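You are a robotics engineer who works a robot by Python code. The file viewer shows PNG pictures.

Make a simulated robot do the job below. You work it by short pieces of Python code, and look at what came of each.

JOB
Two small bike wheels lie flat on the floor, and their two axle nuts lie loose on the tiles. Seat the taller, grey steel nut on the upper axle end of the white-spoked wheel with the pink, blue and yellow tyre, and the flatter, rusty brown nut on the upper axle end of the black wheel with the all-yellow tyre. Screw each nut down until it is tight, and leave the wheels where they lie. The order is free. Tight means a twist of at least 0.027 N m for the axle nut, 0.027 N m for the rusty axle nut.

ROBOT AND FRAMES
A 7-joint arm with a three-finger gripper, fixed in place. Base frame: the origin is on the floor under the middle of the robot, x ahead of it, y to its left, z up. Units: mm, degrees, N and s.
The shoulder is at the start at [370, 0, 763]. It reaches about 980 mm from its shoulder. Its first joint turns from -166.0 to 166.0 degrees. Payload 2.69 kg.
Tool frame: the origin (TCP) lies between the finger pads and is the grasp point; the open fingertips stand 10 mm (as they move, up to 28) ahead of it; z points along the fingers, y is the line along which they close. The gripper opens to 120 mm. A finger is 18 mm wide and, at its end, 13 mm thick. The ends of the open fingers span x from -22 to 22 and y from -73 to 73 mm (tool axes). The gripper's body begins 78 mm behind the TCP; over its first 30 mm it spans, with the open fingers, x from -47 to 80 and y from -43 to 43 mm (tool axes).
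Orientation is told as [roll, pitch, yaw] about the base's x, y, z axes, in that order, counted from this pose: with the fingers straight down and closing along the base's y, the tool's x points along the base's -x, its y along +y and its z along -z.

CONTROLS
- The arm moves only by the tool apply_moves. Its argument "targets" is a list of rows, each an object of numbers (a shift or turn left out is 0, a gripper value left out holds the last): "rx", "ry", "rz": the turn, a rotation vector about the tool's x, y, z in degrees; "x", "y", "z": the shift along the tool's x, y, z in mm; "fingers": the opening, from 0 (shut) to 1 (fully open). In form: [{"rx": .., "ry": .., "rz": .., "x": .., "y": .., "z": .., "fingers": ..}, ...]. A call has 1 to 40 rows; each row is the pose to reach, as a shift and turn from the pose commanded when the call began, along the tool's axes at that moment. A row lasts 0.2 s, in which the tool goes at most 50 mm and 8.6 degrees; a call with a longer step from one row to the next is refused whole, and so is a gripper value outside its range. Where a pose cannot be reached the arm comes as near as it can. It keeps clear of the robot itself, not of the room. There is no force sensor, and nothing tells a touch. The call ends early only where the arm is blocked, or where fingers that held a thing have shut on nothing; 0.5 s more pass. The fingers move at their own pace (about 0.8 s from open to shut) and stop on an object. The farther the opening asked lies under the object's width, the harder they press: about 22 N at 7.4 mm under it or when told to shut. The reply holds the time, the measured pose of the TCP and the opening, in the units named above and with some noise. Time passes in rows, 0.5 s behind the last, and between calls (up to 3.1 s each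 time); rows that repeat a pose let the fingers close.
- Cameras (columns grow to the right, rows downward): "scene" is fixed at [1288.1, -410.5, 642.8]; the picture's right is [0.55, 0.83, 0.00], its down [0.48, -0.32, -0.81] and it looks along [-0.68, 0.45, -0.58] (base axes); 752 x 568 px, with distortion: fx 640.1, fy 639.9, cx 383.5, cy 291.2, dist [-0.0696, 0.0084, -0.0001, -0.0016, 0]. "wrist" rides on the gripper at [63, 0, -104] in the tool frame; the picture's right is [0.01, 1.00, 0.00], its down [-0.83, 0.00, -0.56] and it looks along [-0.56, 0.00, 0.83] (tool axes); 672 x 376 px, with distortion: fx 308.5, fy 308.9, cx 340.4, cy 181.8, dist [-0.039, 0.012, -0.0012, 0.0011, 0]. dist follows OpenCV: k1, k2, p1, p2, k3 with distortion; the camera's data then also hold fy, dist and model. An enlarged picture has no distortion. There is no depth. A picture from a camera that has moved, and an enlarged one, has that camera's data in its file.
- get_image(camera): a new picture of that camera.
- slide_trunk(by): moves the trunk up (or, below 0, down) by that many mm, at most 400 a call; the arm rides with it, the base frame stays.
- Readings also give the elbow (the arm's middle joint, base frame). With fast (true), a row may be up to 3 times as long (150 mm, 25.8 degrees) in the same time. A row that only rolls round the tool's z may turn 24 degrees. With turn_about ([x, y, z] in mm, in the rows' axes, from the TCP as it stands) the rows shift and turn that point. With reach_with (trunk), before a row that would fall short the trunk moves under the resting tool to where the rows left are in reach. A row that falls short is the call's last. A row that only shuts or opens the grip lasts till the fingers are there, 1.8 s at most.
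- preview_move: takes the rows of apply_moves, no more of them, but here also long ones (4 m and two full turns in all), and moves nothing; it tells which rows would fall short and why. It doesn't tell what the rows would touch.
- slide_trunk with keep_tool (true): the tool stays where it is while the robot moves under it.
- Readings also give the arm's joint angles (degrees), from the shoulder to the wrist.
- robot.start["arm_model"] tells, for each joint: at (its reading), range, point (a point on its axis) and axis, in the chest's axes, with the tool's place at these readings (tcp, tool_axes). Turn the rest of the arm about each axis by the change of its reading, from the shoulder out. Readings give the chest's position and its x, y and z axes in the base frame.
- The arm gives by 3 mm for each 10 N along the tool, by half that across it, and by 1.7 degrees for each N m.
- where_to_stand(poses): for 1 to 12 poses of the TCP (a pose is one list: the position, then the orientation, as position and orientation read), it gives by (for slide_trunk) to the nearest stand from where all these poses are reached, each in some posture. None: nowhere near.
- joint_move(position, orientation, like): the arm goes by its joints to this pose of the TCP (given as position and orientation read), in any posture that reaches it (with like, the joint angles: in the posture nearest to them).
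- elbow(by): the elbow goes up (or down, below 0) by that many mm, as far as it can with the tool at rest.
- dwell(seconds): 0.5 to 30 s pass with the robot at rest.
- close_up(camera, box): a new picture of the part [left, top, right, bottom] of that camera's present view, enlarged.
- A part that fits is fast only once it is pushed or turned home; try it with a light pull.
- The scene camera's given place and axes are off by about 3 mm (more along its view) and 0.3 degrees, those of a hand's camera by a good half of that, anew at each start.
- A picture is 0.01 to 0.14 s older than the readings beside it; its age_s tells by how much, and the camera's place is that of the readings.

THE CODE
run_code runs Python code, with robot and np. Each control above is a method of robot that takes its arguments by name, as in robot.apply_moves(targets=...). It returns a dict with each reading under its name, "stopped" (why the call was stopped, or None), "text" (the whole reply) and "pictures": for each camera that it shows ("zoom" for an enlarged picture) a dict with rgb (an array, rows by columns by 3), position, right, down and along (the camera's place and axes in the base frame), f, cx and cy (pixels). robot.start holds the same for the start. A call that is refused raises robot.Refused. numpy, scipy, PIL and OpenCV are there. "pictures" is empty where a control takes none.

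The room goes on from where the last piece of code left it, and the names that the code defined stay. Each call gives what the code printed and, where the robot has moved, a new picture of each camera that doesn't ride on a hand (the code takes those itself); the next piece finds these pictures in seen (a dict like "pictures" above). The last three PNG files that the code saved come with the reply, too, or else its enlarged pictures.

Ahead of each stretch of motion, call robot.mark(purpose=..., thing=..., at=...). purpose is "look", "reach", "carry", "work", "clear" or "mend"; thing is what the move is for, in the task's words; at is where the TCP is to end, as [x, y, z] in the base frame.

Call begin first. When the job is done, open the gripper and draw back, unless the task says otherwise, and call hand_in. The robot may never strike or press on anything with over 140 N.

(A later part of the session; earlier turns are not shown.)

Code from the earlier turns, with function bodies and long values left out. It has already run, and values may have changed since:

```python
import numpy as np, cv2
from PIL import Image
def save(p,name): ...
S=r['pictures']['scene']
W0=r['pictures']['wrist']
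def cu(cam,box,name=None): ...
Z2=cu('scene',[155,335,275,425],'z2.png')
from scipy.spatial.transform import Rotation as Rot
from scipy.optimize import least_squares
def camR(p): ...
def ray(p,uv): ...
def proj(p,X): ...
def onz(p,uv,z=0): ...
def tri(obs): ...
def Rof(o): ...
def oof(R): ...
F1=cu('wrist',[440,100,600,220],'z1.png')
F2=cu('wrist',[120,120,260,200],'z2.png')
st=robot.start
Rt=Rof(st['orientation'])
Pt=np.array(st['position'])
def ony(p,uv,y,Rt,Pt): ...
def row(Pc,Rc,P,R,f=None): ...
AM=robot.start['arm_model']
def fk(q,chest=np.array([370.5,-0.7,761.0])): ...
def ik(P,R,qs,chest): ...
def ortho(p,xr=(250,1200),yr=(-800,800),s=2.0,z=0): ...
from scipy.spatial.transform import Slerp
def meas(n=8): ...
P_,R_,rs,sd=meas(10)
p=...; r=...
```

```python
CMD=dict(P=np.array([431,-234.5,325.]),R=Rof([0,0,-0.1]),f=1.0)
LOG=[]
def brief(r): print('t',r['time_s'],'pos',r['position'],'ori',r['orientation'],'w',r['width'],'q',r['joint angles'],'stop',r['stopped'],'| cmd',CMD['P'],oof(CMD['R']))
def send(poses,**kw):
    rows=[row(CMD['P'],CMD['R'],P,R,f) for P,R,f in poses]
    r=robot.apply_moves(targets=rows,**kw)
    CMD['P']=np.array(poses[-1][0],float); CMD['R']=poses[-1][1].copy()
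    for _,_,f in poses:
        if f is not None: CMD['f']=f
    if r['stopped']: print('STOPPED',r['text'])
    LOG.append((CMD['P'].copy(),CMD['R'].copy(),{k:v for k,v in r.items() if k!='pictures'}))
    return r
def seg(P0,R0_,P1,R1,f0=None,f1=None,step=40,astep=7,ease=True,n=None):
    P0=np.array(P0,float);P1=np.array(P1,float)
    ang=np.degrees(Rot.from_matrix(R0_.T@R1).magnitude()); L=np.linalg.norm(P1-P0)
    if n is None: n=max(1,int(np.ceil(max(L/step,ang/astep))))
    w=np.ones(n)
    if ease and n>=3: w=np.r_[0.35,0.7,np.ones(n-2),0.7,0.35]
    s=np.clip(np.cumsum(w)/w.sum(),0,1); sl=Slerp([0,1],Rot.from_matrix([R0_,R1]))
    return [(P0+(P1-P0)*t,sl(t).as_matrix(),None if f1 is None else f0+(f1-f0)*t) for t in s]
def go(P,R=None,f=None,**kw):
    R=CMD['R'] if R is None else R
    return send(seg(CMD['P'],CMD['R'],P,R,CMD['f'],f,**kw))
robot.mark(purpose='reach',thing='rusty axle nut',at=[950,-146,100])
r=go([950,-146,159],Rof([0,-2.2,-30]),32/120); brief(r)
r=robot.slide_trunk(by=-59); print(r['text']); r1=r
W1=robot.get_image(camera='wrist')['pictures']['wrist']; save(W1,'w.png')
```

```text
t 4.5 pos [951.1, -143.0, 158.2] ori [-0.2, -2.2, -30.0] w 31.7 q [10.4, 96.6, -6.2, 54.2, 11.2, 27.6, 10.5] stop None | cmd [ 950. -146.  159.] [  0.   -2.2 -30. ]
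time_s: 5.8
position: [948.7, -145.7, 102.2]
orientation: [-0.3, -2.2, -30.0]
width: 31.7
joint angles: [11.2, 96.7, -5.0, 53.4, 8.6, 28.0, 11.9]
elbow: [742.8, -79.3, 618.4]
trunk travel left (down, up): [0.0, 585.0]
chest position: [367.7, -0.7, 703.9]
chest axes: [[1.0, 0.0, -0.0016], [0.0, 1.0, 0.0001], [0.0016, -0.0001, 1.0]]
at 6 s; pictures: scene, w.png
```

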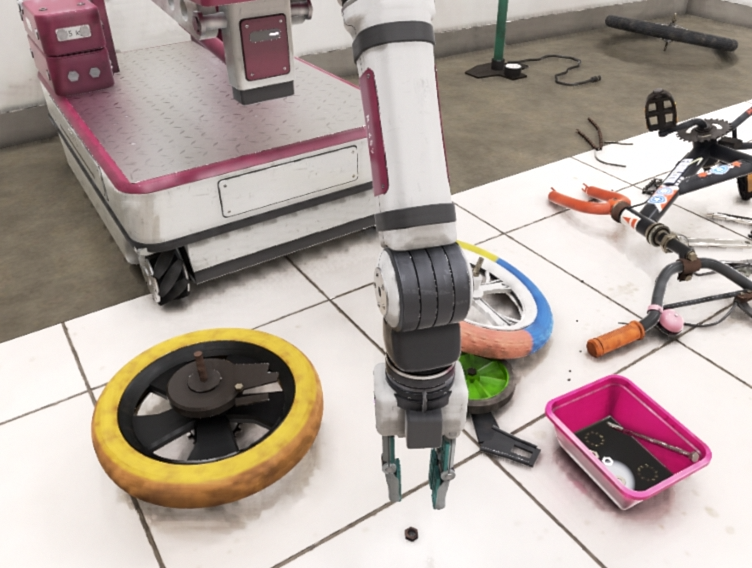

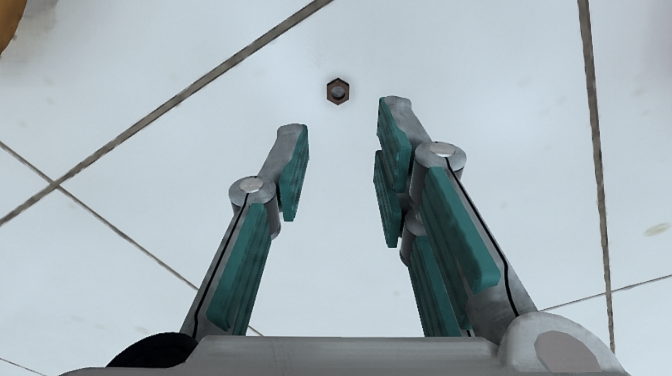

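```python
CMD['P']=CMD['P']+[0,0,-59]
WA=cu('wrist',[250,65,440,190],'z1.png')
SA=cu('scene',[360,465,470,548],'z2.png')
WB=cu('wrist',[310,75,366,107],'z3.png')
print({k:v for k,v in WA.items() if k!='rgb'})
R1=Rof(r1['orientation']);P1=np.array(r1['position'])
print((WA['position']-P1)@R1, R1.T@camR(WA))
```

```text
{'position': array([ 891. , -110.6,  203.2]), 'right': array([ 0.494,  0.869, -0.005]), 'down': array([ 0.705, -0.398,  0.587]), 'along': array([ 0.508, -0.294, -0.809]), 'f': 926.2, 'cx': 322.4, 'cy': 352.7, 'age_s': 0.093}
[  63.593    1.005 -103.524] [[ 0.006 -0.831 -0.556]
 [ 1.     0.005  0.004]
 [-0.001 -0.556  0.831]]
at 6 s; pictures: z1.png, z2.png, z3.png
```

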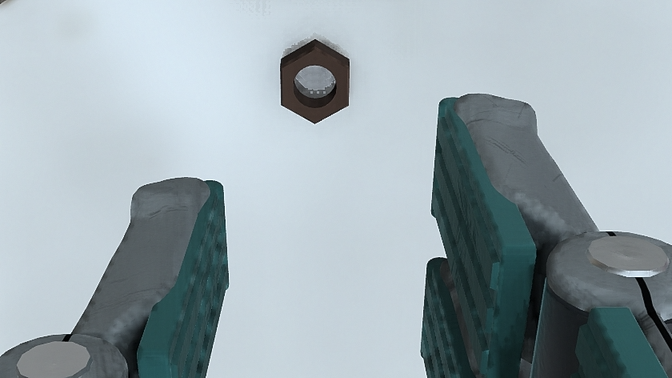

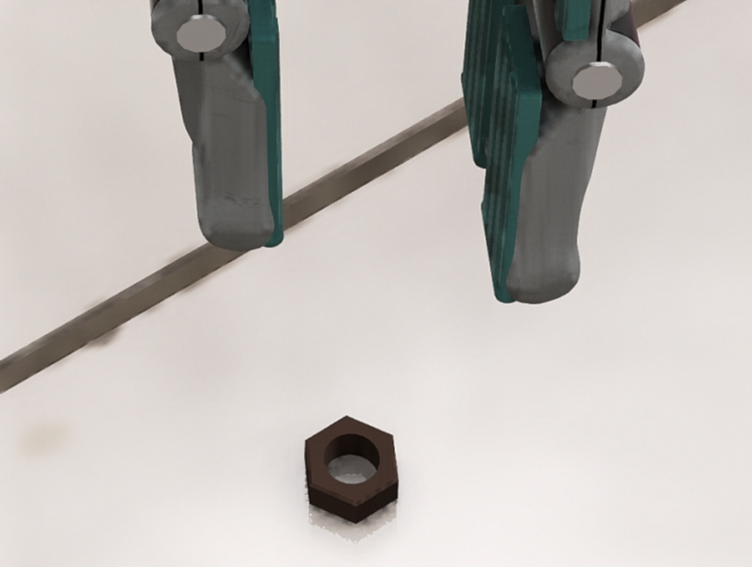

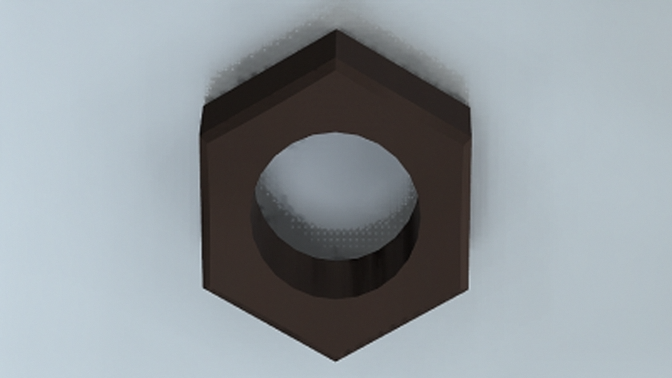

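```python
def orth(M):
    U,_,Vt=np.linalg.svd(M); return U@Vt
RC=orth(np.array([[0.0062,-0.8315,-0.5555],[1,0.0045,0.004],[-0.001,-0.5555,0.8315]])); PC=np.array([63,0.,-104])
def H(p,pc=None,rc=None):
    pc=PC if pc is None else pc; rc=RC if rc is None else rc
    q=dict(p); q['position']=pc.copy(); q['right'],q['down'],q['along']=rc[:,0],rc[:,1],rc[:,2]; return q
def toolpose(p):
    R=camR(p)@RC.T; return p['position']-R@np.array([63,0.,-104]),R
def sl(p,uv):
    d=ray(H(p),uv); return d[:,:2]/d[:,2:]
a=sl(F1,[(267,45),(229,173),(212,224),(181,326)]); b=sl(F2,[(367,108),(414,282)])
D=120/(a[:,1].mean()-b[:,1].mean()); print(D,D-104,a*D+[63,0],b*D+[63,0])
a=sl(WA,[(439,99),(431,213),(427,259),(421,355)]); b=sl(WA,[(223,182),(229,287)])
D=31.8/(a[:,1].mean()-b[:,1].mean()); print(D,D-104,a*D+[63,0],b*D+[63,0])
Pw,Rw=toolpose(W1); print(Pw,oof(Rw))
# nut by size
c=[(337,61),(472,135),(468,290),(335,362),(203,289),(200,134)]
T=onz(WB,c,5.3); print(T.mean(0),np.linalg.norm(T-T.mean(0),axis=1), np.degrees(np.arctan2(*(T-T.mean(0))[:,1::-1].T)))
print(onz(WB,[(335.5,215)],6),onz(SA,[(351,459)],6))
print(tri([(WB,(335.5,215)),(SA,(351,459))]))
print('thumb -x tip',tri([(WA,(228,288)),(SA,(281,245))]))
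print('finger -x tip',tri([(WA,(422,356)),(SA,(497,301))]))
print('finger +x inner',tri([(WA,(432,214)),(SA,(476,165))]))
```

```text
112.20494076540066 8.204940765400664 [[ 19.785  61.376]
 [  1.819  61.572]
 [ -6.22   61.401]
 [-24.113  61.469]] [[  6.81  -58.425]
 [-11.301 -58.666]]
130.7325855964518 26.7325855964518 [[ 19.54   17.117]
 [  1.666  17.242]
 [ -6.326  17.175]
 [-24.715  17.42 ]] [[  6.605 -14.56 ]
 [-11.615 -14.563]]
[ 948.737 -144.536  101.712] [ -0.302  -2.214 -29.977]
[ 952.023 -148.217    5.3  ] [8.518 8.758 8.668 8.69  8.72  8.722] [ 149.659   90.945   29.844  -30.214  -89.562 -150.607]
[[ 951.861 -148.135    6.   ]] [[ 952.293 -149.166    6.   ]]
(array([ 951.973, -148.547,    5.076]), [np.float64(0.2925907678590957), np.float64(0.29259076785887744)])
thumb -x tip (array([ 952.266, -164.319,   75.249]), [np.float64(0.467713325664445), np.float64(0.4677133256644094)])
finger -x tip (array([ 979.569, -142.629,   76.068]), [np.float64(0.3757725906404032), np.float64(0.3757725906405231)])
finger +x inner (array([ 956.795, -129.572,   74.88 ]), [np.float64(0.27241784998027735), np.float64(0.2724178499803543)])
at 6 s; pictures: none, as the robot has not moved
```

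```python
TIP=np.array([-2.45,1.35,27.3])
nutR=np.array([951.9,-148.2,0])
def aim(Pw,Rw,pt,target,Rtarget):
    """command that brings H-point pt to target with true orientation Rtarget, given measured pose Pw,Rw"""
    Pn=np.array(target)-Rtarget@pt
    return CMD['P']+(Pn-Pw), Rtarget@Rw.T@CMD['R']
# rebase my record of the commanded orientation on the measured one
CMD['R']=Rof([-0.25,-2.2,-30.0]); CMD['P']=Pw.copy()
P,R=aim(Pw,Rw,TIP,nutR+[0,0,4.0],Rof([0,-2.2,-30])); print(P,oof(R))
print(robot.preview_move(targets=[row(CMD['P'],CMD['R'],P-[0,0,3],R)])['text'])
robot.mark(purpose='reach',thing='rusty axle nut',at=P.tolist())
r=go(P,R,26/120,step=20); brief(r)
W2=robot.get_image(camera='wrist')['pictures']['wrist']; Pw,Rw=toolpose(W2); print(Pw,oof(Rw),Pw+Rw@TIP)
WA=cu('wrist',[260,85,430,195],'z1.png')
SA=cu('scene',[370,503,456,568],'z2.png')
```

```text
[ 948.197 -147.621   31.186] [  0.052  -2.186 -30.023]
every row is in reach
t 7.5 pos [950.2, -147.2, 29.7] ori [0.1, -2.3, -30.0] w 25.4 q [12.3, 112.9, -6.0, 29.2, 8.2, 35.8, 13.6] stop None | cmd [ 948.197 -147.621   31.186] [  0.052  -2.186 -30.023]
[ 947.955 -147.716   30.402] [  0.08   -2.377 -30.111] [ 951.748 -148.311    3.229]
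at 8 s; pictures: scene, z1.png, z2.png
```

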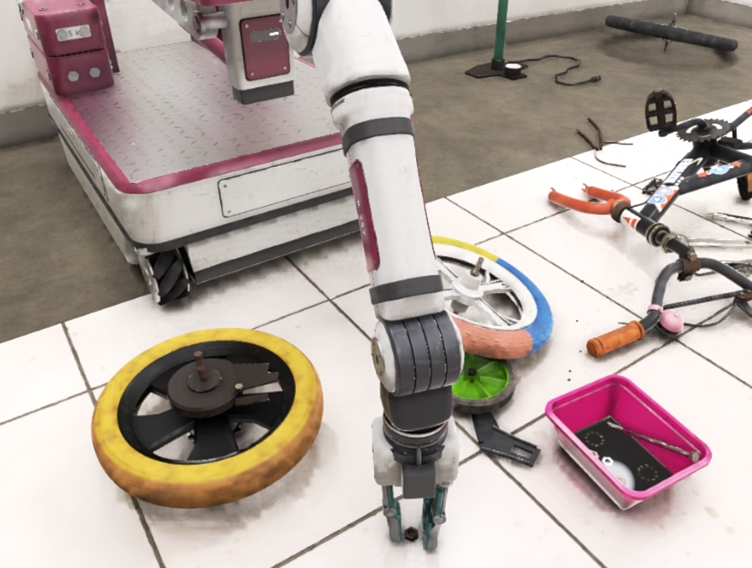

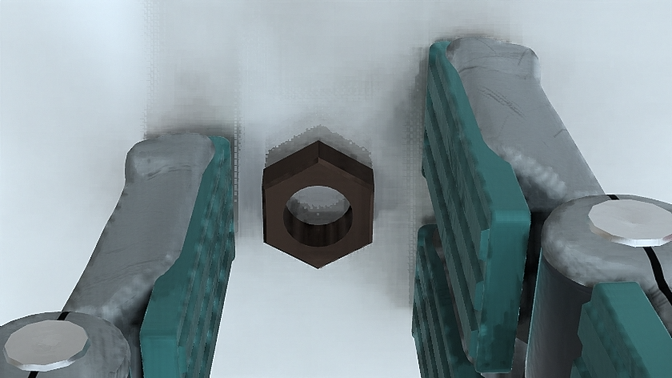

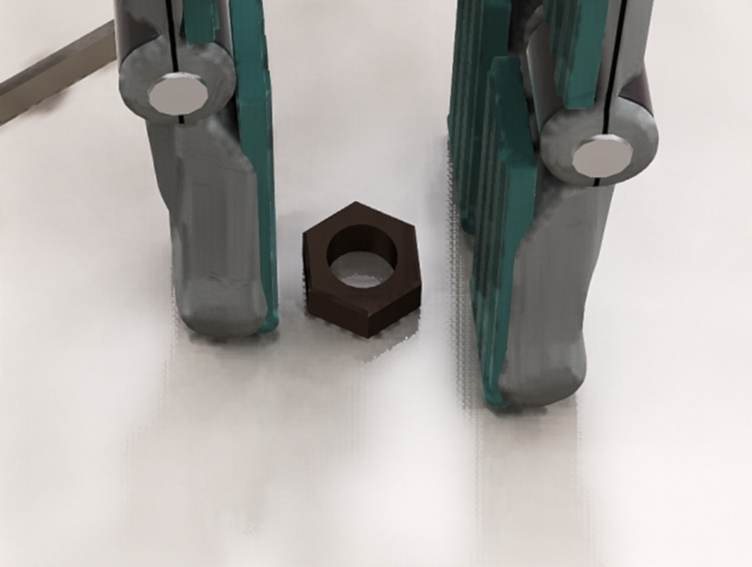

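```python
WB=cu('wrist',[312,126,378,163],'z3.png')
print('nut',tri([(WA,(318,220)),(SA,(362,256))]))
print('nut corner far',tri([(WA,(318,269)),(SA,(370,314))]))
print('thumb -x tip',tri([(WA,(234,259)),(SA,(275,331))]))
print('finger -x tip',tri([(WA,(413,333)),(SA,(487,406))]))
print('finger +x inner',tri([(WA,(423,174)),(SA,(464,233))]))
print('finger +x outer',tri([(WA,(430,43)),(SA,(448,140))]))
a=sl(WA,[(429,44),(422,172),(419,227),(412,331)]); b=sl(WA,[(231,138),(235,257)])
D=131;print(a*D+[63,0],b*D+[63,0])
```

```text
nut (array([ 952.573, -149.702,    6.886]), [np.float64(0.3549667467157868), np.float64(0.35496674671569045)])
nut corner far (array([ 959.778, -153.706,    6.369]), [np.float64(0.4662002448388297), np.float64(0.46620024483875094)])
thumb -x tip (array([ 953.649, -164.3  ,    3.77 ]), [np.float64(0.2242754433340138), np.float64(0.2242754433340403)])
finger -x tip (array([ 977.909, -147.83 ,    4.109]), [np.float64(0.34595729496784267), np.float64(0.3459572949677852)])
finger +x inner (array([ 955.348, -134.796,    3.092]), [np.float64(0.37814959700672185), np.float64(0.3781495970066821)])
finger +x outer (array([ 940.682, -126.292,   -0.709]), [np.float64(0.2408538729932482), np.float64(0.2408538729932015)])
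[[ 19.326  14.112]
 [  1.678  14.28 ]
 [ -6.729  14.361]
 [-24.225  14.332]] [[  6.469 -11.409]
 [-11.694 -11.582]]
at 8 s; pictures: z3.png
```

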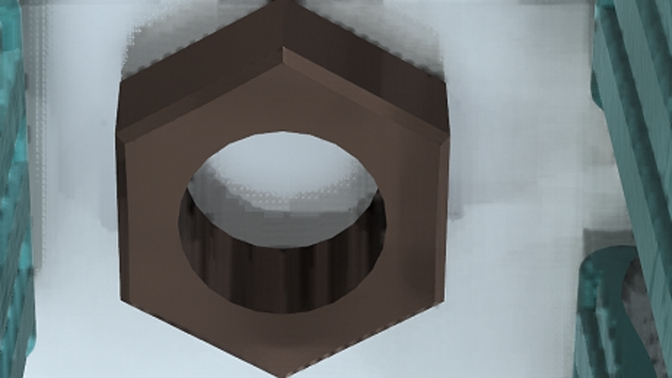

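```python
c=[(283,47),(449,133),(444,300),(282,379),(121,300),(116,133)]
for z in (23,24,25,26):
    T=onz(H(WB),c,z); print(z,T.mean(0),np.linalg.norm(T-T.mean(0),axis=1),(T[1,1]+T[2,1]-T[4,1]-T[5,1])/2)
T=onz(H(WB),[(178,222),(386,222),(282,131),(282,314)],24); print(T)
```

```text
23 [-2.782  0.213 23.   ] [8.389 8.548 8.549 8.428 8.554 8.541] 14.853533655685908
24 [-3.3    0.214 24.   ] [8.455 8.615 8.617 8.494 8.621 8.609] 14.970490613604694
25 [-3.818  0.216 25.   ] [8.521 8.682 8.684 8.561 8.688 8.676] 15.08744757152348
26 [-4.336  0.218 26.   ] [8.587 8.749 8.751 8.627 8.756 8.743] 15.20440452944227
[[-3.527 -4.559 24.   ]
 [-3.474  4.944 24.   ]
 [ 1.074  0.17  24.   ]
 [-8.297  0.215 24.   ]]
at 8 s; pictures: none, as the robot has not moved
```

```python
P=CMD['P']+CMD['R']@np.array([-0.95,-1.2,0.3]); R=CMD['R']
robot.mark(purpose='reach',thing='rusty axle nut',at=P.tolist())
r=send([(P,R,None),(P,R,0.0)]); brief(r)
WA=cu('wrist',[290,105,400,175],'z1.png')
SA=cu('scene',[370,503,456,568],'z2.png')
```

```text
t 8.2 pos [949.2, -149.4, 29.7] ori [0.1, -2.3, -30.0] w 15.3 q [12.4, 112.9, -6.0, 29.0, 8.2, 35.9, 13.5] stop None | cmd [ 948.429 -149.141   30.921] [  0.052  -2.186 -30.023]
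at 8 s; pictures: scene, z1.png, z2.png
```

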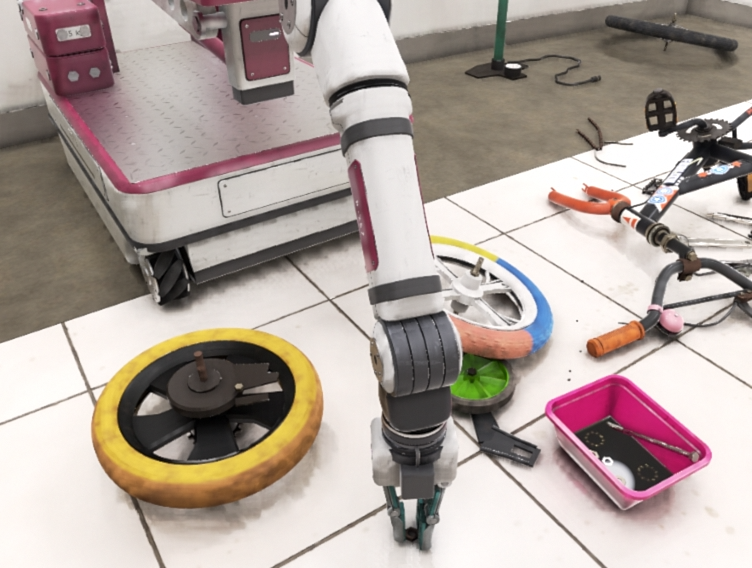

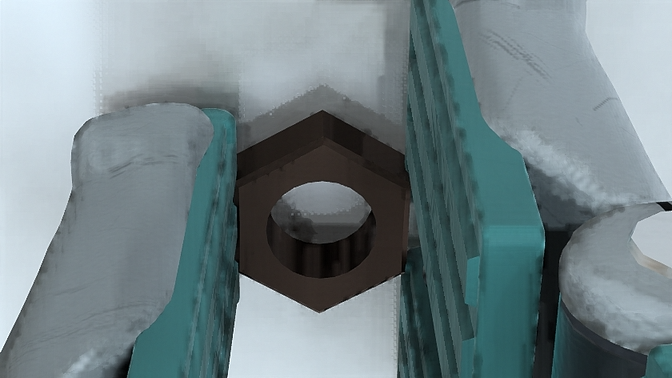

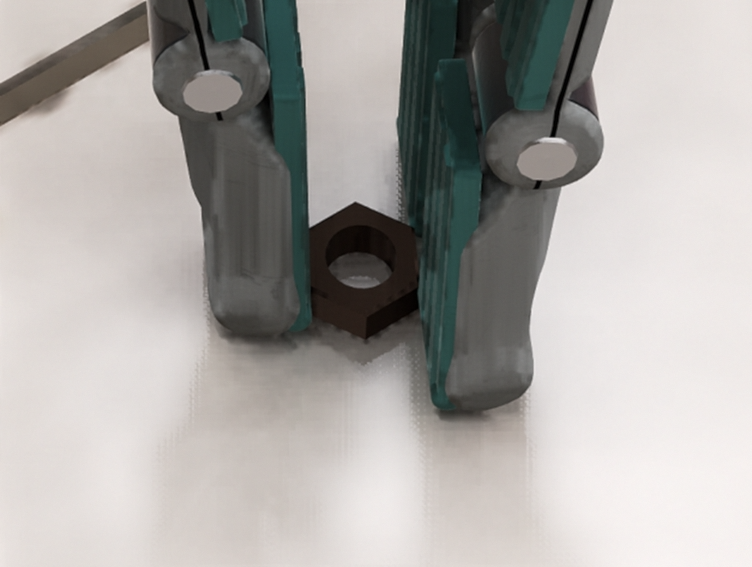

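```python
def bez(pts,n,R0_,R1,f0=None,f1=None,rs=(0,1),rv=None):
    pts=np.array(pts,float); t=np.linspace(0,1,400); from math import comb
    k=len(pts)-1; C=sum(comb(k,i)*((1-t)**(k-i)*t**i)[:,None]*pts[i] for i in range(k+1))
    L=np.r_[0,np.cumsum(np.linalg.norm(np.diff(C,axis=0),axis=1))]
    w=np.r_[0.3,0.65,np.ones(n-4),0.65,0.3]; s=np.clip(np.cumsum(w)/w.sum(),0,1)
    rv=Rot.from_matrix(R1@R0_.T).as_rotvec() if rv is None else rv
    out=[]
    for u in s:
        P=np.array([np.interp(u*L[-1],L,C[:,j]) for j in range(3)]); v=np.clip((u-rs[0])/(rs[1]-rs[0]),0,1)
        out.append((P,Rot.from_rotvec(rv*v).as_matrix()@R0_,None if f1 is None else f0+(f1-f0)*u))
    return out
def chk(poses):
    P=[CMD['P']]+[p[0] for p in poses]; R=[CMD['R']]+[p[1] for p in poses]
    print('n',len(poses),'max step',max(np.linalg.norm(a-b) for a,b in zip(P,P[1:])),max(np.degrees(Rot.from_matrix(a.T@b).magnitude()) for a,b in zip(R,R[1:])))
    t=robot.preview_move(targets=[row(CMD['P'],CMD['R'],*p) for p in poses])['text']; print(t); return t.startswith('every')
Rz=lambda a: Rot.from_euler('z',a,degrees=True).as_matrix()
NUT=np.array([-2.5,1.4,29.5]) # bottom centre of held nut in H
R=Rz(150)@CMD['R']; P=np.array([704,-278,156+22])-R@NUT
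path=bez([CMD['P'],CMD['P']+[-5,0,150],P+[170,90,40],P],24,CMD['R'],R,rs=(0.05,1))
if chk(path):
    robot.mark(purpose='carry',thing='rusty axle nut',at=P.tolist())
    r=send(path); brief(r)
    W3=robot.get_image(camera='wrist')['pictures']['wrist']; save(W3,'w.png'); Pw,Rw=toolpose(W3); print(Pw,oof(Rw))
    WA=cu('wrist',[280,85,410,175],'z1.png')
    SA=cu('scene',[150,310,256,390],'z2.png')
```

```text
n 24 max step 17.97996557543653 7.209805335255972
every row is in reach
t 13.6 pos [708.2, -280.1, 206.2] ori [0.2, -2.4, 120.1] w 15.3 q [50.1, 73.4, 12.2, 103.0, -60.8, 12.9, -105.9] stop None | cmd [ 707.046 -280.426  207.382] [  0.052  -2.186 119.977]
[ 708.628 -280.732  206.186] [  0.216  -2.532 119.867]
at 14 s; pictures: scene, w.png, z1.png, z2.png
```

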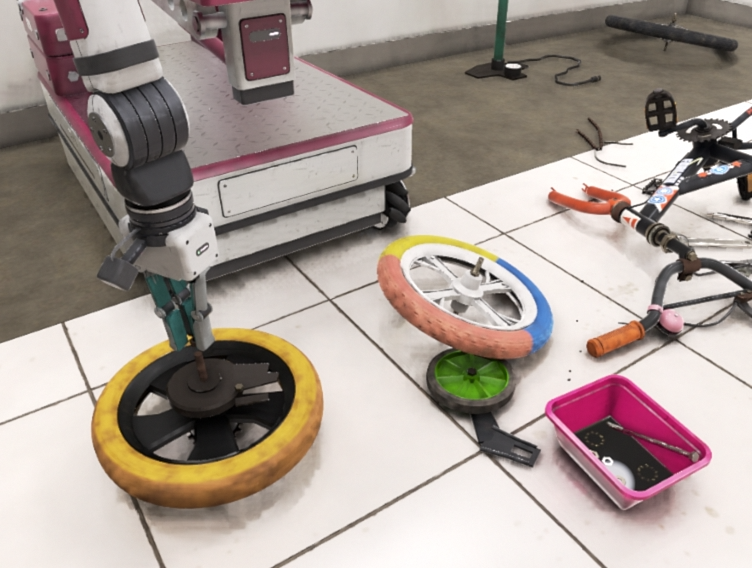

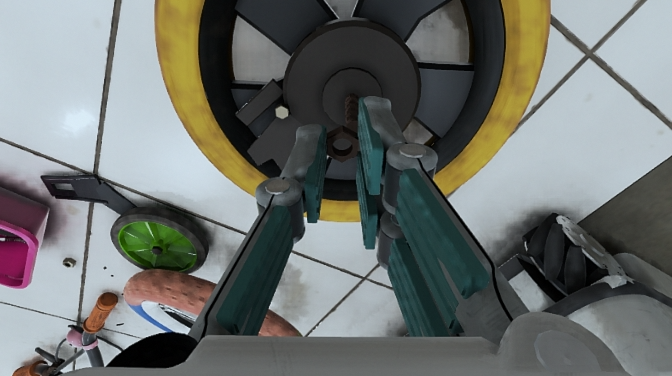

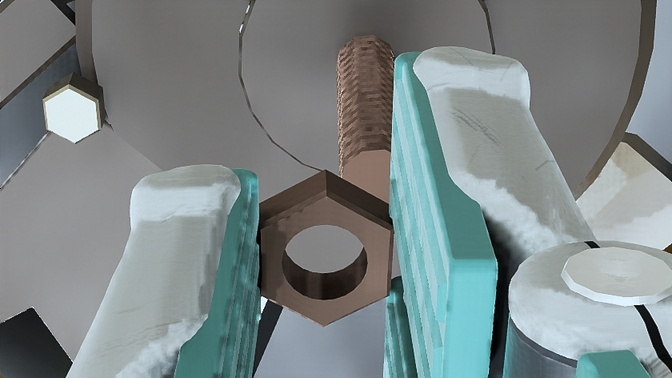

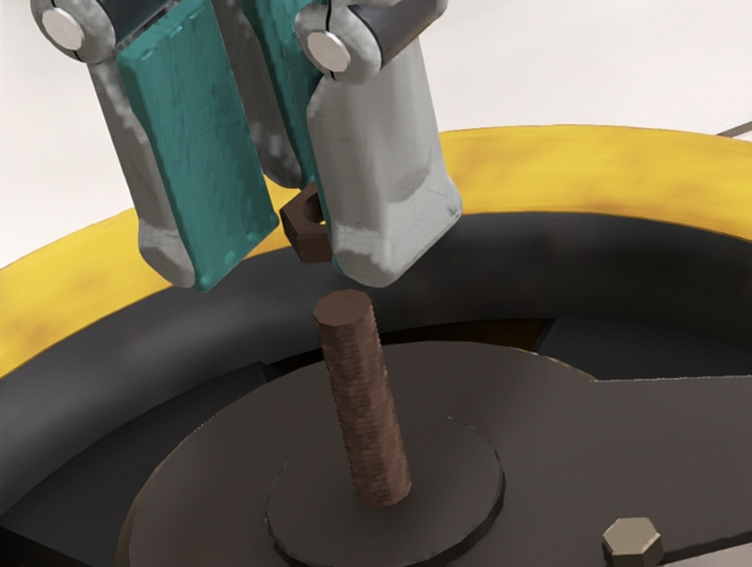

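```python
G1=cu('wrist',[40,246,98,279],'z1.png'); print(onz(W3,(69,262),5))
WD=cu('wrist',[230,10,480,160],'z2.png')
WB=cu('wrist',[305,118,385,166],'z3.png')
SA3=SA; WA3=WA
```

```text
[[915.968 195.817   5.   ]]
at 14 s; pictures: z1.png, z2.png, z3.png
```

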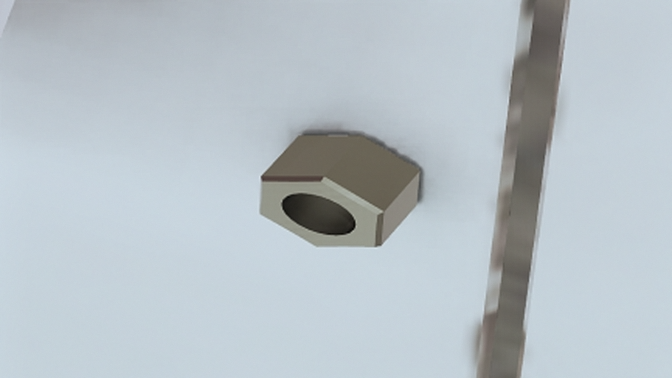

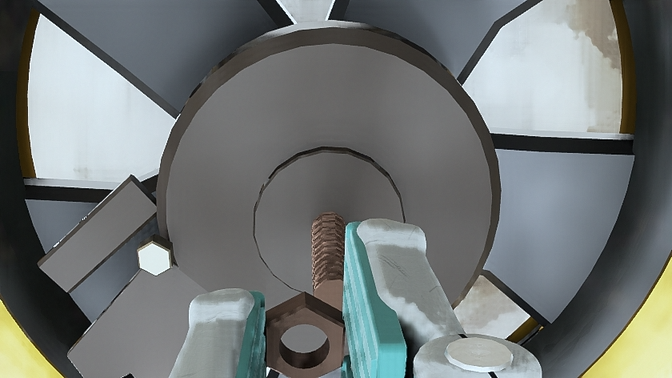

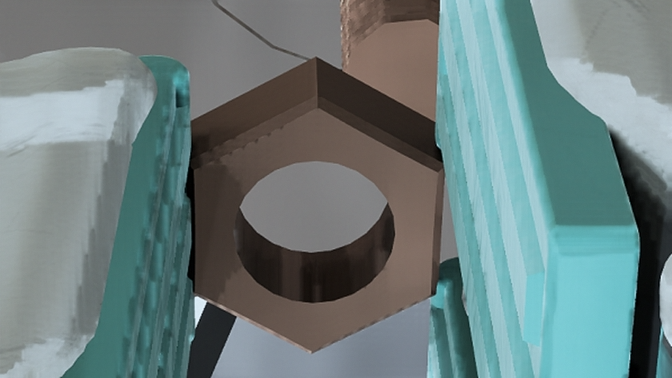

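```python
from scipy.ndimage import map_coordinates, gaussian_filter
def basis(n):
    n=np.array(n,float); n/=np.linalg.norm(n); a=np.cross([0,1,0],n); a/=np.linalg.norm(a); return a,np.cross(n,a),n
def circ(C,n,r,th):
    a,b,n=basis(n); return np.array(C)+r*(np.cos(th)[:,None]*a+np.sin(th)[:,None]*b)
def edges(p,uv,nrm,w=5,sig=0.8,thr=2.0):
    im=np.stack([gaussian_filter(p['rgb'][...,k].astype(float),sig) for k in range(3)],-1)
    s=np.arange(-w,w+.01,0.25); out=[]
    Hh,Ww=im.shape[:2]
    for q,n in zip(uv,nrm):
        pts=q+s[:,None]*n
        if pts.min()<1 or pts[:,0].max()>Ww-2 or pts[:,1].max()>Hh-2: continue
        v=np.stack([map_coordinates(im[...,k],[pts[:,1],pts[:,0]],order=1) for k in range(3)],1)
        g=gaussian_filter(np.linalg.norm(np.gradient(v,0.25,axis=0),axis=1),2); i=g.argmax()
        if 1<i<len(s)-2 and g[i]>thr: out.append(pts[i])
    return np.array(out).reshape(-1,2)
def cedges(p,C,n,r,w=5,N=120,mask=None,**kw):
    th=np.linspace(0,2*np.pi,N,endpoint=False); uv=proj(p,circ(C,n,r,th)); t=proj(p,circ(C,n,r,th+1e-3))-uv
    nr=np.c_[t[:,1],-t[:,0]]; nr/=np.linalg.norm(nr,axis=1,keepdims=True)
    if mask is not None: k=mask(uv); uv,nr=uv[k],nr[k]
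    return edges(p,uv,nr,w,**kw)
def cres(p,E,C,n,r):
    n=np.array(n)/np.linalg.norm(n); d=ray(p,E); t=((C-p['position'])@n)/(d@n); X=p['position']+d*t[:,None]
    return (np.linalg.norm(X-C,axis=1)-r)*p['f']/t
def fitc(p,C,n,r,w=(8,4,2.5),fixn=False,**kw):
    C=np.array(C,float); n=np.array(n,float)
    for ww in w:
        E=cedges(p,C,n,r,ww,**kw); a,b,n0=basis(n)
        if fixn: s=least_squares(lambda x:cres(p,E,x,n0,r),C,loss='cauchy',f_scale=0.7); C=s.x; n=n0
        else:
            s=least_squares(lambda x:cres(p,E,x[:3],n0+x[3]*a+x[4]*b,r),np.r_[C,0,0],loss='cauchy',f_scale=0.7,x_scale=[1,1,1,.01,.01]); C=s.x[:3]; n=basis(n0+s.x[3]*a+s.x[4]*b)[2]
    return C,n,E,np.median(abs(s.fun))
def draw(p,curves=(),pts=(),name='d.png',k=2):
    im=cv2.resize(p['rgb'],None,fx=k,fy=k,interpolation=cv2.INTER_CUBIC)
    for X in curves:
        cv2.polylines(im,[np.round(((proj(p,X)+.5)*k-.5)*16).astype(np.int32)],True,(0,255,0),1,cv2.LINE_AA,4)
    for E in pts:
        for q in E: cv2.circle(im,tuple(np.round((q+.5)*k-.5).astype(int).tolist()),1,(255,0,0),-1)
    Image.fromarray(im).save(name)
TH=np.linspace(0,2*np.pi,90)
h=H(WB); C0=onz(h,(315,232),23.5)[0]
C,n,E,e=fitc(h,C0,[0.04,0,1],4.75); print('nut top',C,n,e); draw(h,[circ(C,n,4.75,TH),circ(C+6*n,n,4.75,TH)],[E],'z1.png')
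nutC,nutN=C,n
SY=cu('scene',[85,318,335,507]); 
print(onz(S,[(118,415),(296,385),(220,341),(190,463)],85))
C,n,E,e=fitc(SY,[703.5,-279,85],[0,0,1],108,w=(20,8,3)); print('rim scene',C,n,e); draw(SY,[circ(C,n,108,TH)],[E],'z2.png',1)
C,n,E,e=fitc(W0,C,[0,0,1],108,w=(5,3,2)); print('rim W0',C,n,e)
C,n,E,e=fitc(W3,C,[0,0,1],108,w=(10,4,2)); print('rim W3',C,n,e);draw(W3,[circ(C,n,108,TH)],[E],'z3.png',2)
```

```text
nut top [-3.433  1.369 24.067] [ 0.029 -0.012  1.   ] 0.25639769567560483
[[ 672.725 -381.627   85.   ]
 [ 743.527 -179.511   85.   ]
 [ 610.041 -226.429   85.   ]
 [ 789.37  -334.109   85.   ]]
rim scene [ 698.59  -278.718   83.32 ] [-0.008 -0.001  1.   ] 0.013484045749061186
rim W0 [ 703.768 -277.154   87.253] [ 0.002 -0.004  1.   ] 0.022924099558088287
rim W3 [ 697.139 -277.907   86.642] [0.001 0.002 1.   ] 0.07126526951546978
at 14 s; pictures: z1.png, z2.png, z3.png
```

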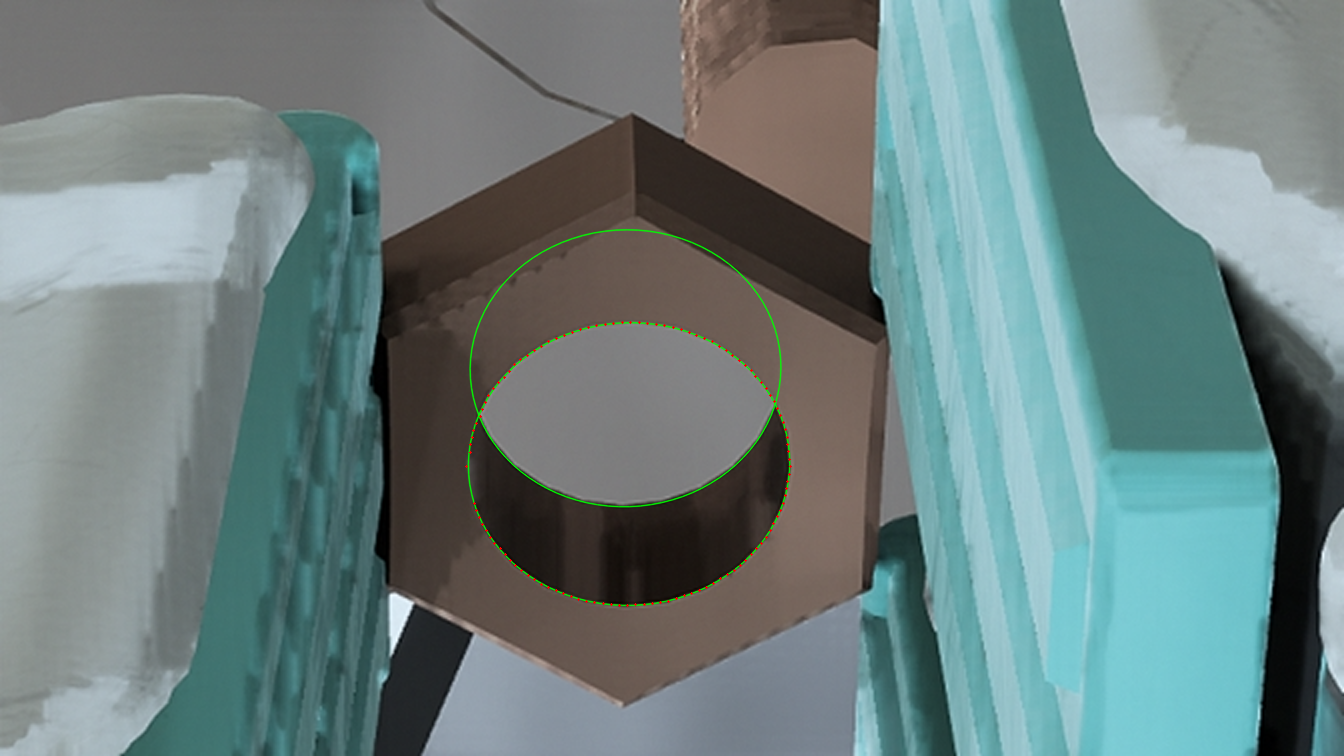

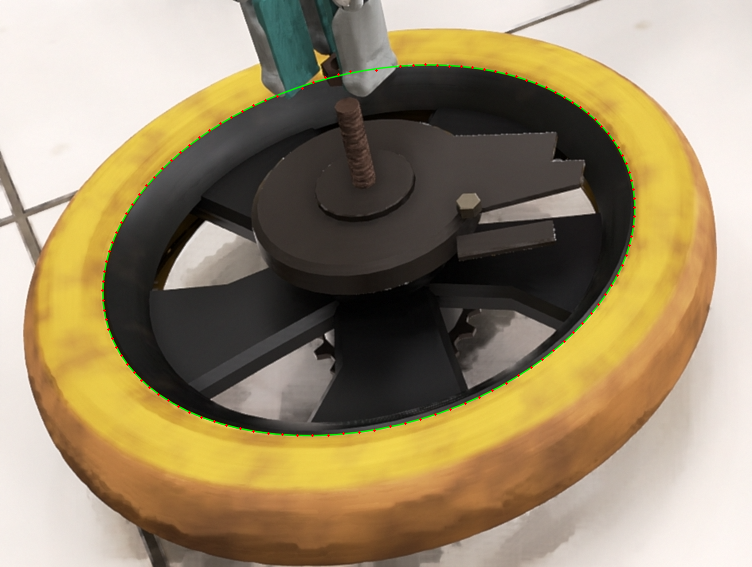

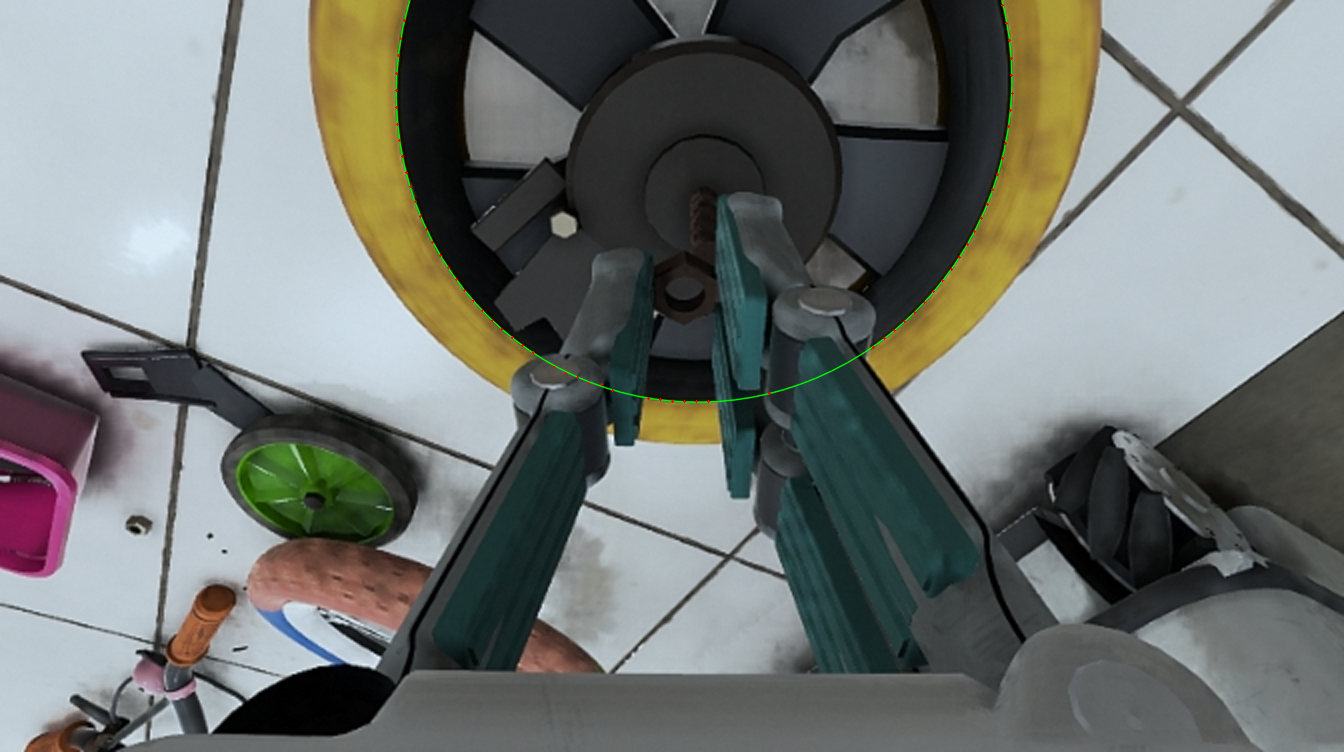

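```python
RY=107.6
def onaxis(p,uv,C,n):
    d=ray(p,uv)[0]; A=np.c_[n,-d]; s=np.linalg.lstsq(A,p['position']-C,rcond=None)[0]
    return s[0],np.linalg.norm(C+s[0]*n-p['position']-s[1]*d)
CYs,nYs,E,e=fitc(SY,[700.8,-279.2,85.4],[0,0,1],RY,w=(5,3))
print(CYs,nYs,'tip',onaxis(Z2,(273,119),CYs,nYs),onaxis(SA3,(342.5,307.5),CYs,nYs),'base',onaxis(Z2,(310,282),CYs,nYs))
for rr in (20,21,22): 
    C,n,E,e=fitc(Z2,CYs+30*nYs,nYs,rr,w=(5,3),fixn=True); print(rr,C,e,onaxis(Z2,proj(Z2,C)[0],CYs,nYs))
def wheelH(W,Cw,nw,r,**kw):
    Pw,Rw=toolpose(W); C,n,E,e=fitc(H(W),Rw.T@(np.array(Cw)-Pw)+[-2.4,1.4,0],Rw.T@np.array(nw),r,w=(7,4,2),N=240,**kw); return C,n,len(E),e
C,n,k,e=wheelH(W3,[699.7,-279.5,87],[0,0,1],RY); print(C,n,k,e)
for hh in (70,71,72,73):
    T=C+hh*n; print(hh,T,proj(H(WB),circ(T,n,4.85,TH)).min(0))
```

```text
[ 700.776 -279.214   85.403] [-0.008 -0.001  1.   ] tip (np.float64(67.5240744740824), np.float64(0.08016456137838555)) (np.float64(67.71753234910788), np.float64(0.04020592522030358)) base (np.float64(25.91367846935158), np.float64(0.08957352065799268))
20 [ 697.936 -278.841  112.049] 0.7427931202440905 (np.float64(28.961059291361238), np.float64(0.17959427105817027))
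21 [ 698.204 -278.039  112.434] 0.8729126222070562 (np.float64(29.26345298292352), np.float64(0.6589480633682508))
22 [ 697.324 -278.737  111.327] 1.0536883209087138 (np.float64(28.78516100484044), np.float64(0.21106799402352305))
[ -2.65    7.945 119.045] [-0.045 -0.001 -0.999] 128 0.03270002857294725
70 [-5.797  7.869 49.116] [335.742  28.84 ]
71 [-5.842  7.868 48.117] [335.912  35.361]
72 [-5.887  7.867 47.118] [336.083  41.947]
73 [-5.932  7.865 46.119] [336.256  48.599]
at 14 s; pictures: none, as the robot has not moved
```

```python
def align(a,b):
    a=np.array(a)/np.linalg.norm(a); b=np.array(b)/np.linalg.norm(b); v=np.cross(a,b); s=np.linalg.norm(v)
    return Rot.from_rotvec(v/max(s,1e-12)*np.arctan2(s,a@b)).as_matrix()
OFF=np.array([-2.4,1.4,-0.5]) # true TCP in H
def relH(pt,nrm,tgt,tn):
    """new command so that held point pt / direction nrm (H) go to tgt / tn (H, present)"""
    D=align(nrm,tn); d=(np.array(tgt)-OFF)-D@(np.array(pt)-OFF)
    return CMD['P']+CMD['R']@d, CMD['R']@D
HY=67.6
nN=basis([0.032,-0.009,1])[2]; nB=np.array([-3.35,1.37,23.95])+6*nN
P,R=relH(nB,nN,C+(HY+2.5)*n,-n); print(P,oof(R))
robot.mark(purpose='carry',thing='rusty axle nut',at=P.tolist())
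r=go(P,R,step=8); brief(r)
W4=robot.get_image(camera='wrist')['pictures']['wrist']
C,n,k,e=wheelH(W4,[699.7,-279.5,87],[0,0,1],RY); print(C,n,k,e,'tip',C+HY*n,'nut',nB)
WB=cu('wrist',[305,118,385,166],'z1.png')
SA=cu('scene',[165,325,235,378],'z2.png')
```

```text
[ 699.741 -280.296  188.454] [  0.63   -1.443 119.956]
t 15.1 pos [701.5, -281.5, 186.5] ori [0.3, -1.6, 120.1] w 15.3 q [46.9, 75.4, 7.7, 102.4, -62.1, 8.3, -102.9] stop None | cmd [ 699.741 -280.296  188.454] [  0.63   -1.443 119.956]
[-2.3    0.857 98.777] [-0.037  0.    -0.999] 135 0.021359247829247717 tip [-4.821  0.863 31.224] nut [-3.158  1.316 29.947]
at 15 s; pictures: scene, z1.png, z2.png
```

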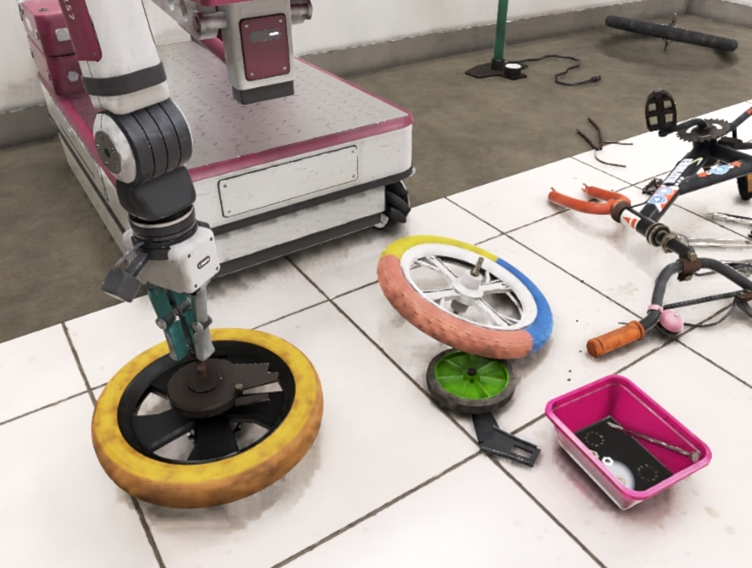

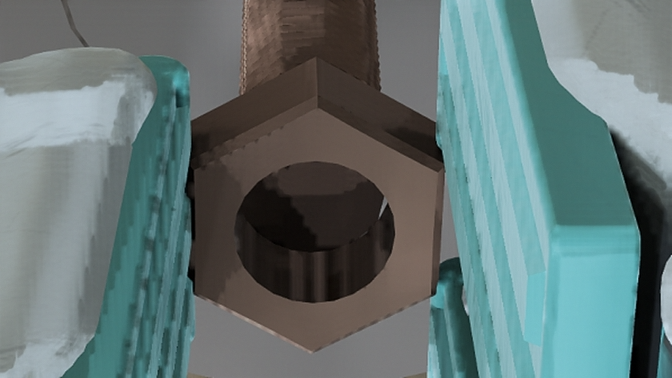

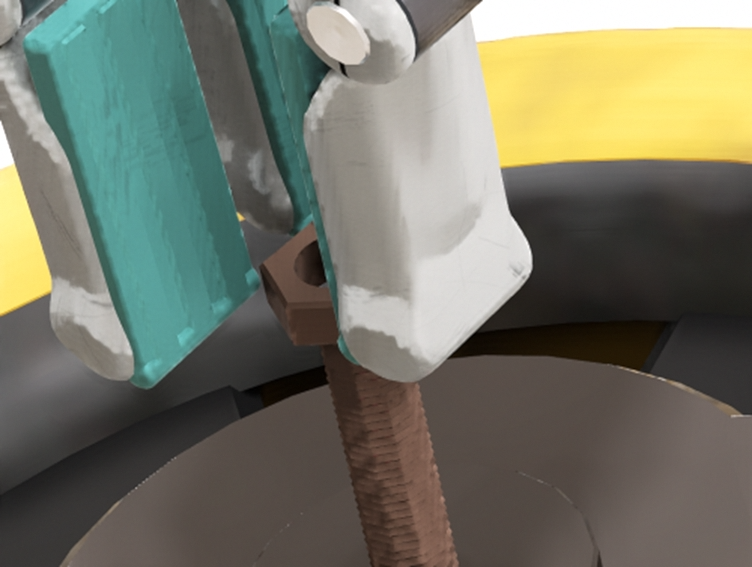

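```python
def hexa(C,n,r,phi=0): return circ(C,n,r,np.radians(np.arange(6)*60+phi))
def H2S(W,C,n,Cs,ns):
    Pw,Rw=toolpose(W); R=align(Rw@n,ns)@Rw
    return lambda X:(np.atleast_2d(X)-C)@R.T+Cs
f=H2S(W4,C,n,CYs,nYs)
draw(SA,[f(hexa(nB,nN,8.66)),f(hexa(nB-5.5*nN,nN,8.66)),f(circ(nB-6*nN,nN,4.75,TH)),circ(CYs+HY*nYs,nYs,4.6,TH)],name='z1.png')
draw(H(WB),[hexa(nB,nN,8.66),hexa(nB-5.5*nN,nN,8.66),circ(C+HY*n,n,4.6,TH),circ(C+(HY-20)*n,n,4.6,TH)],name='z2.png')
```

```text
at 15 s; pictures: z1.png, z2.png
```

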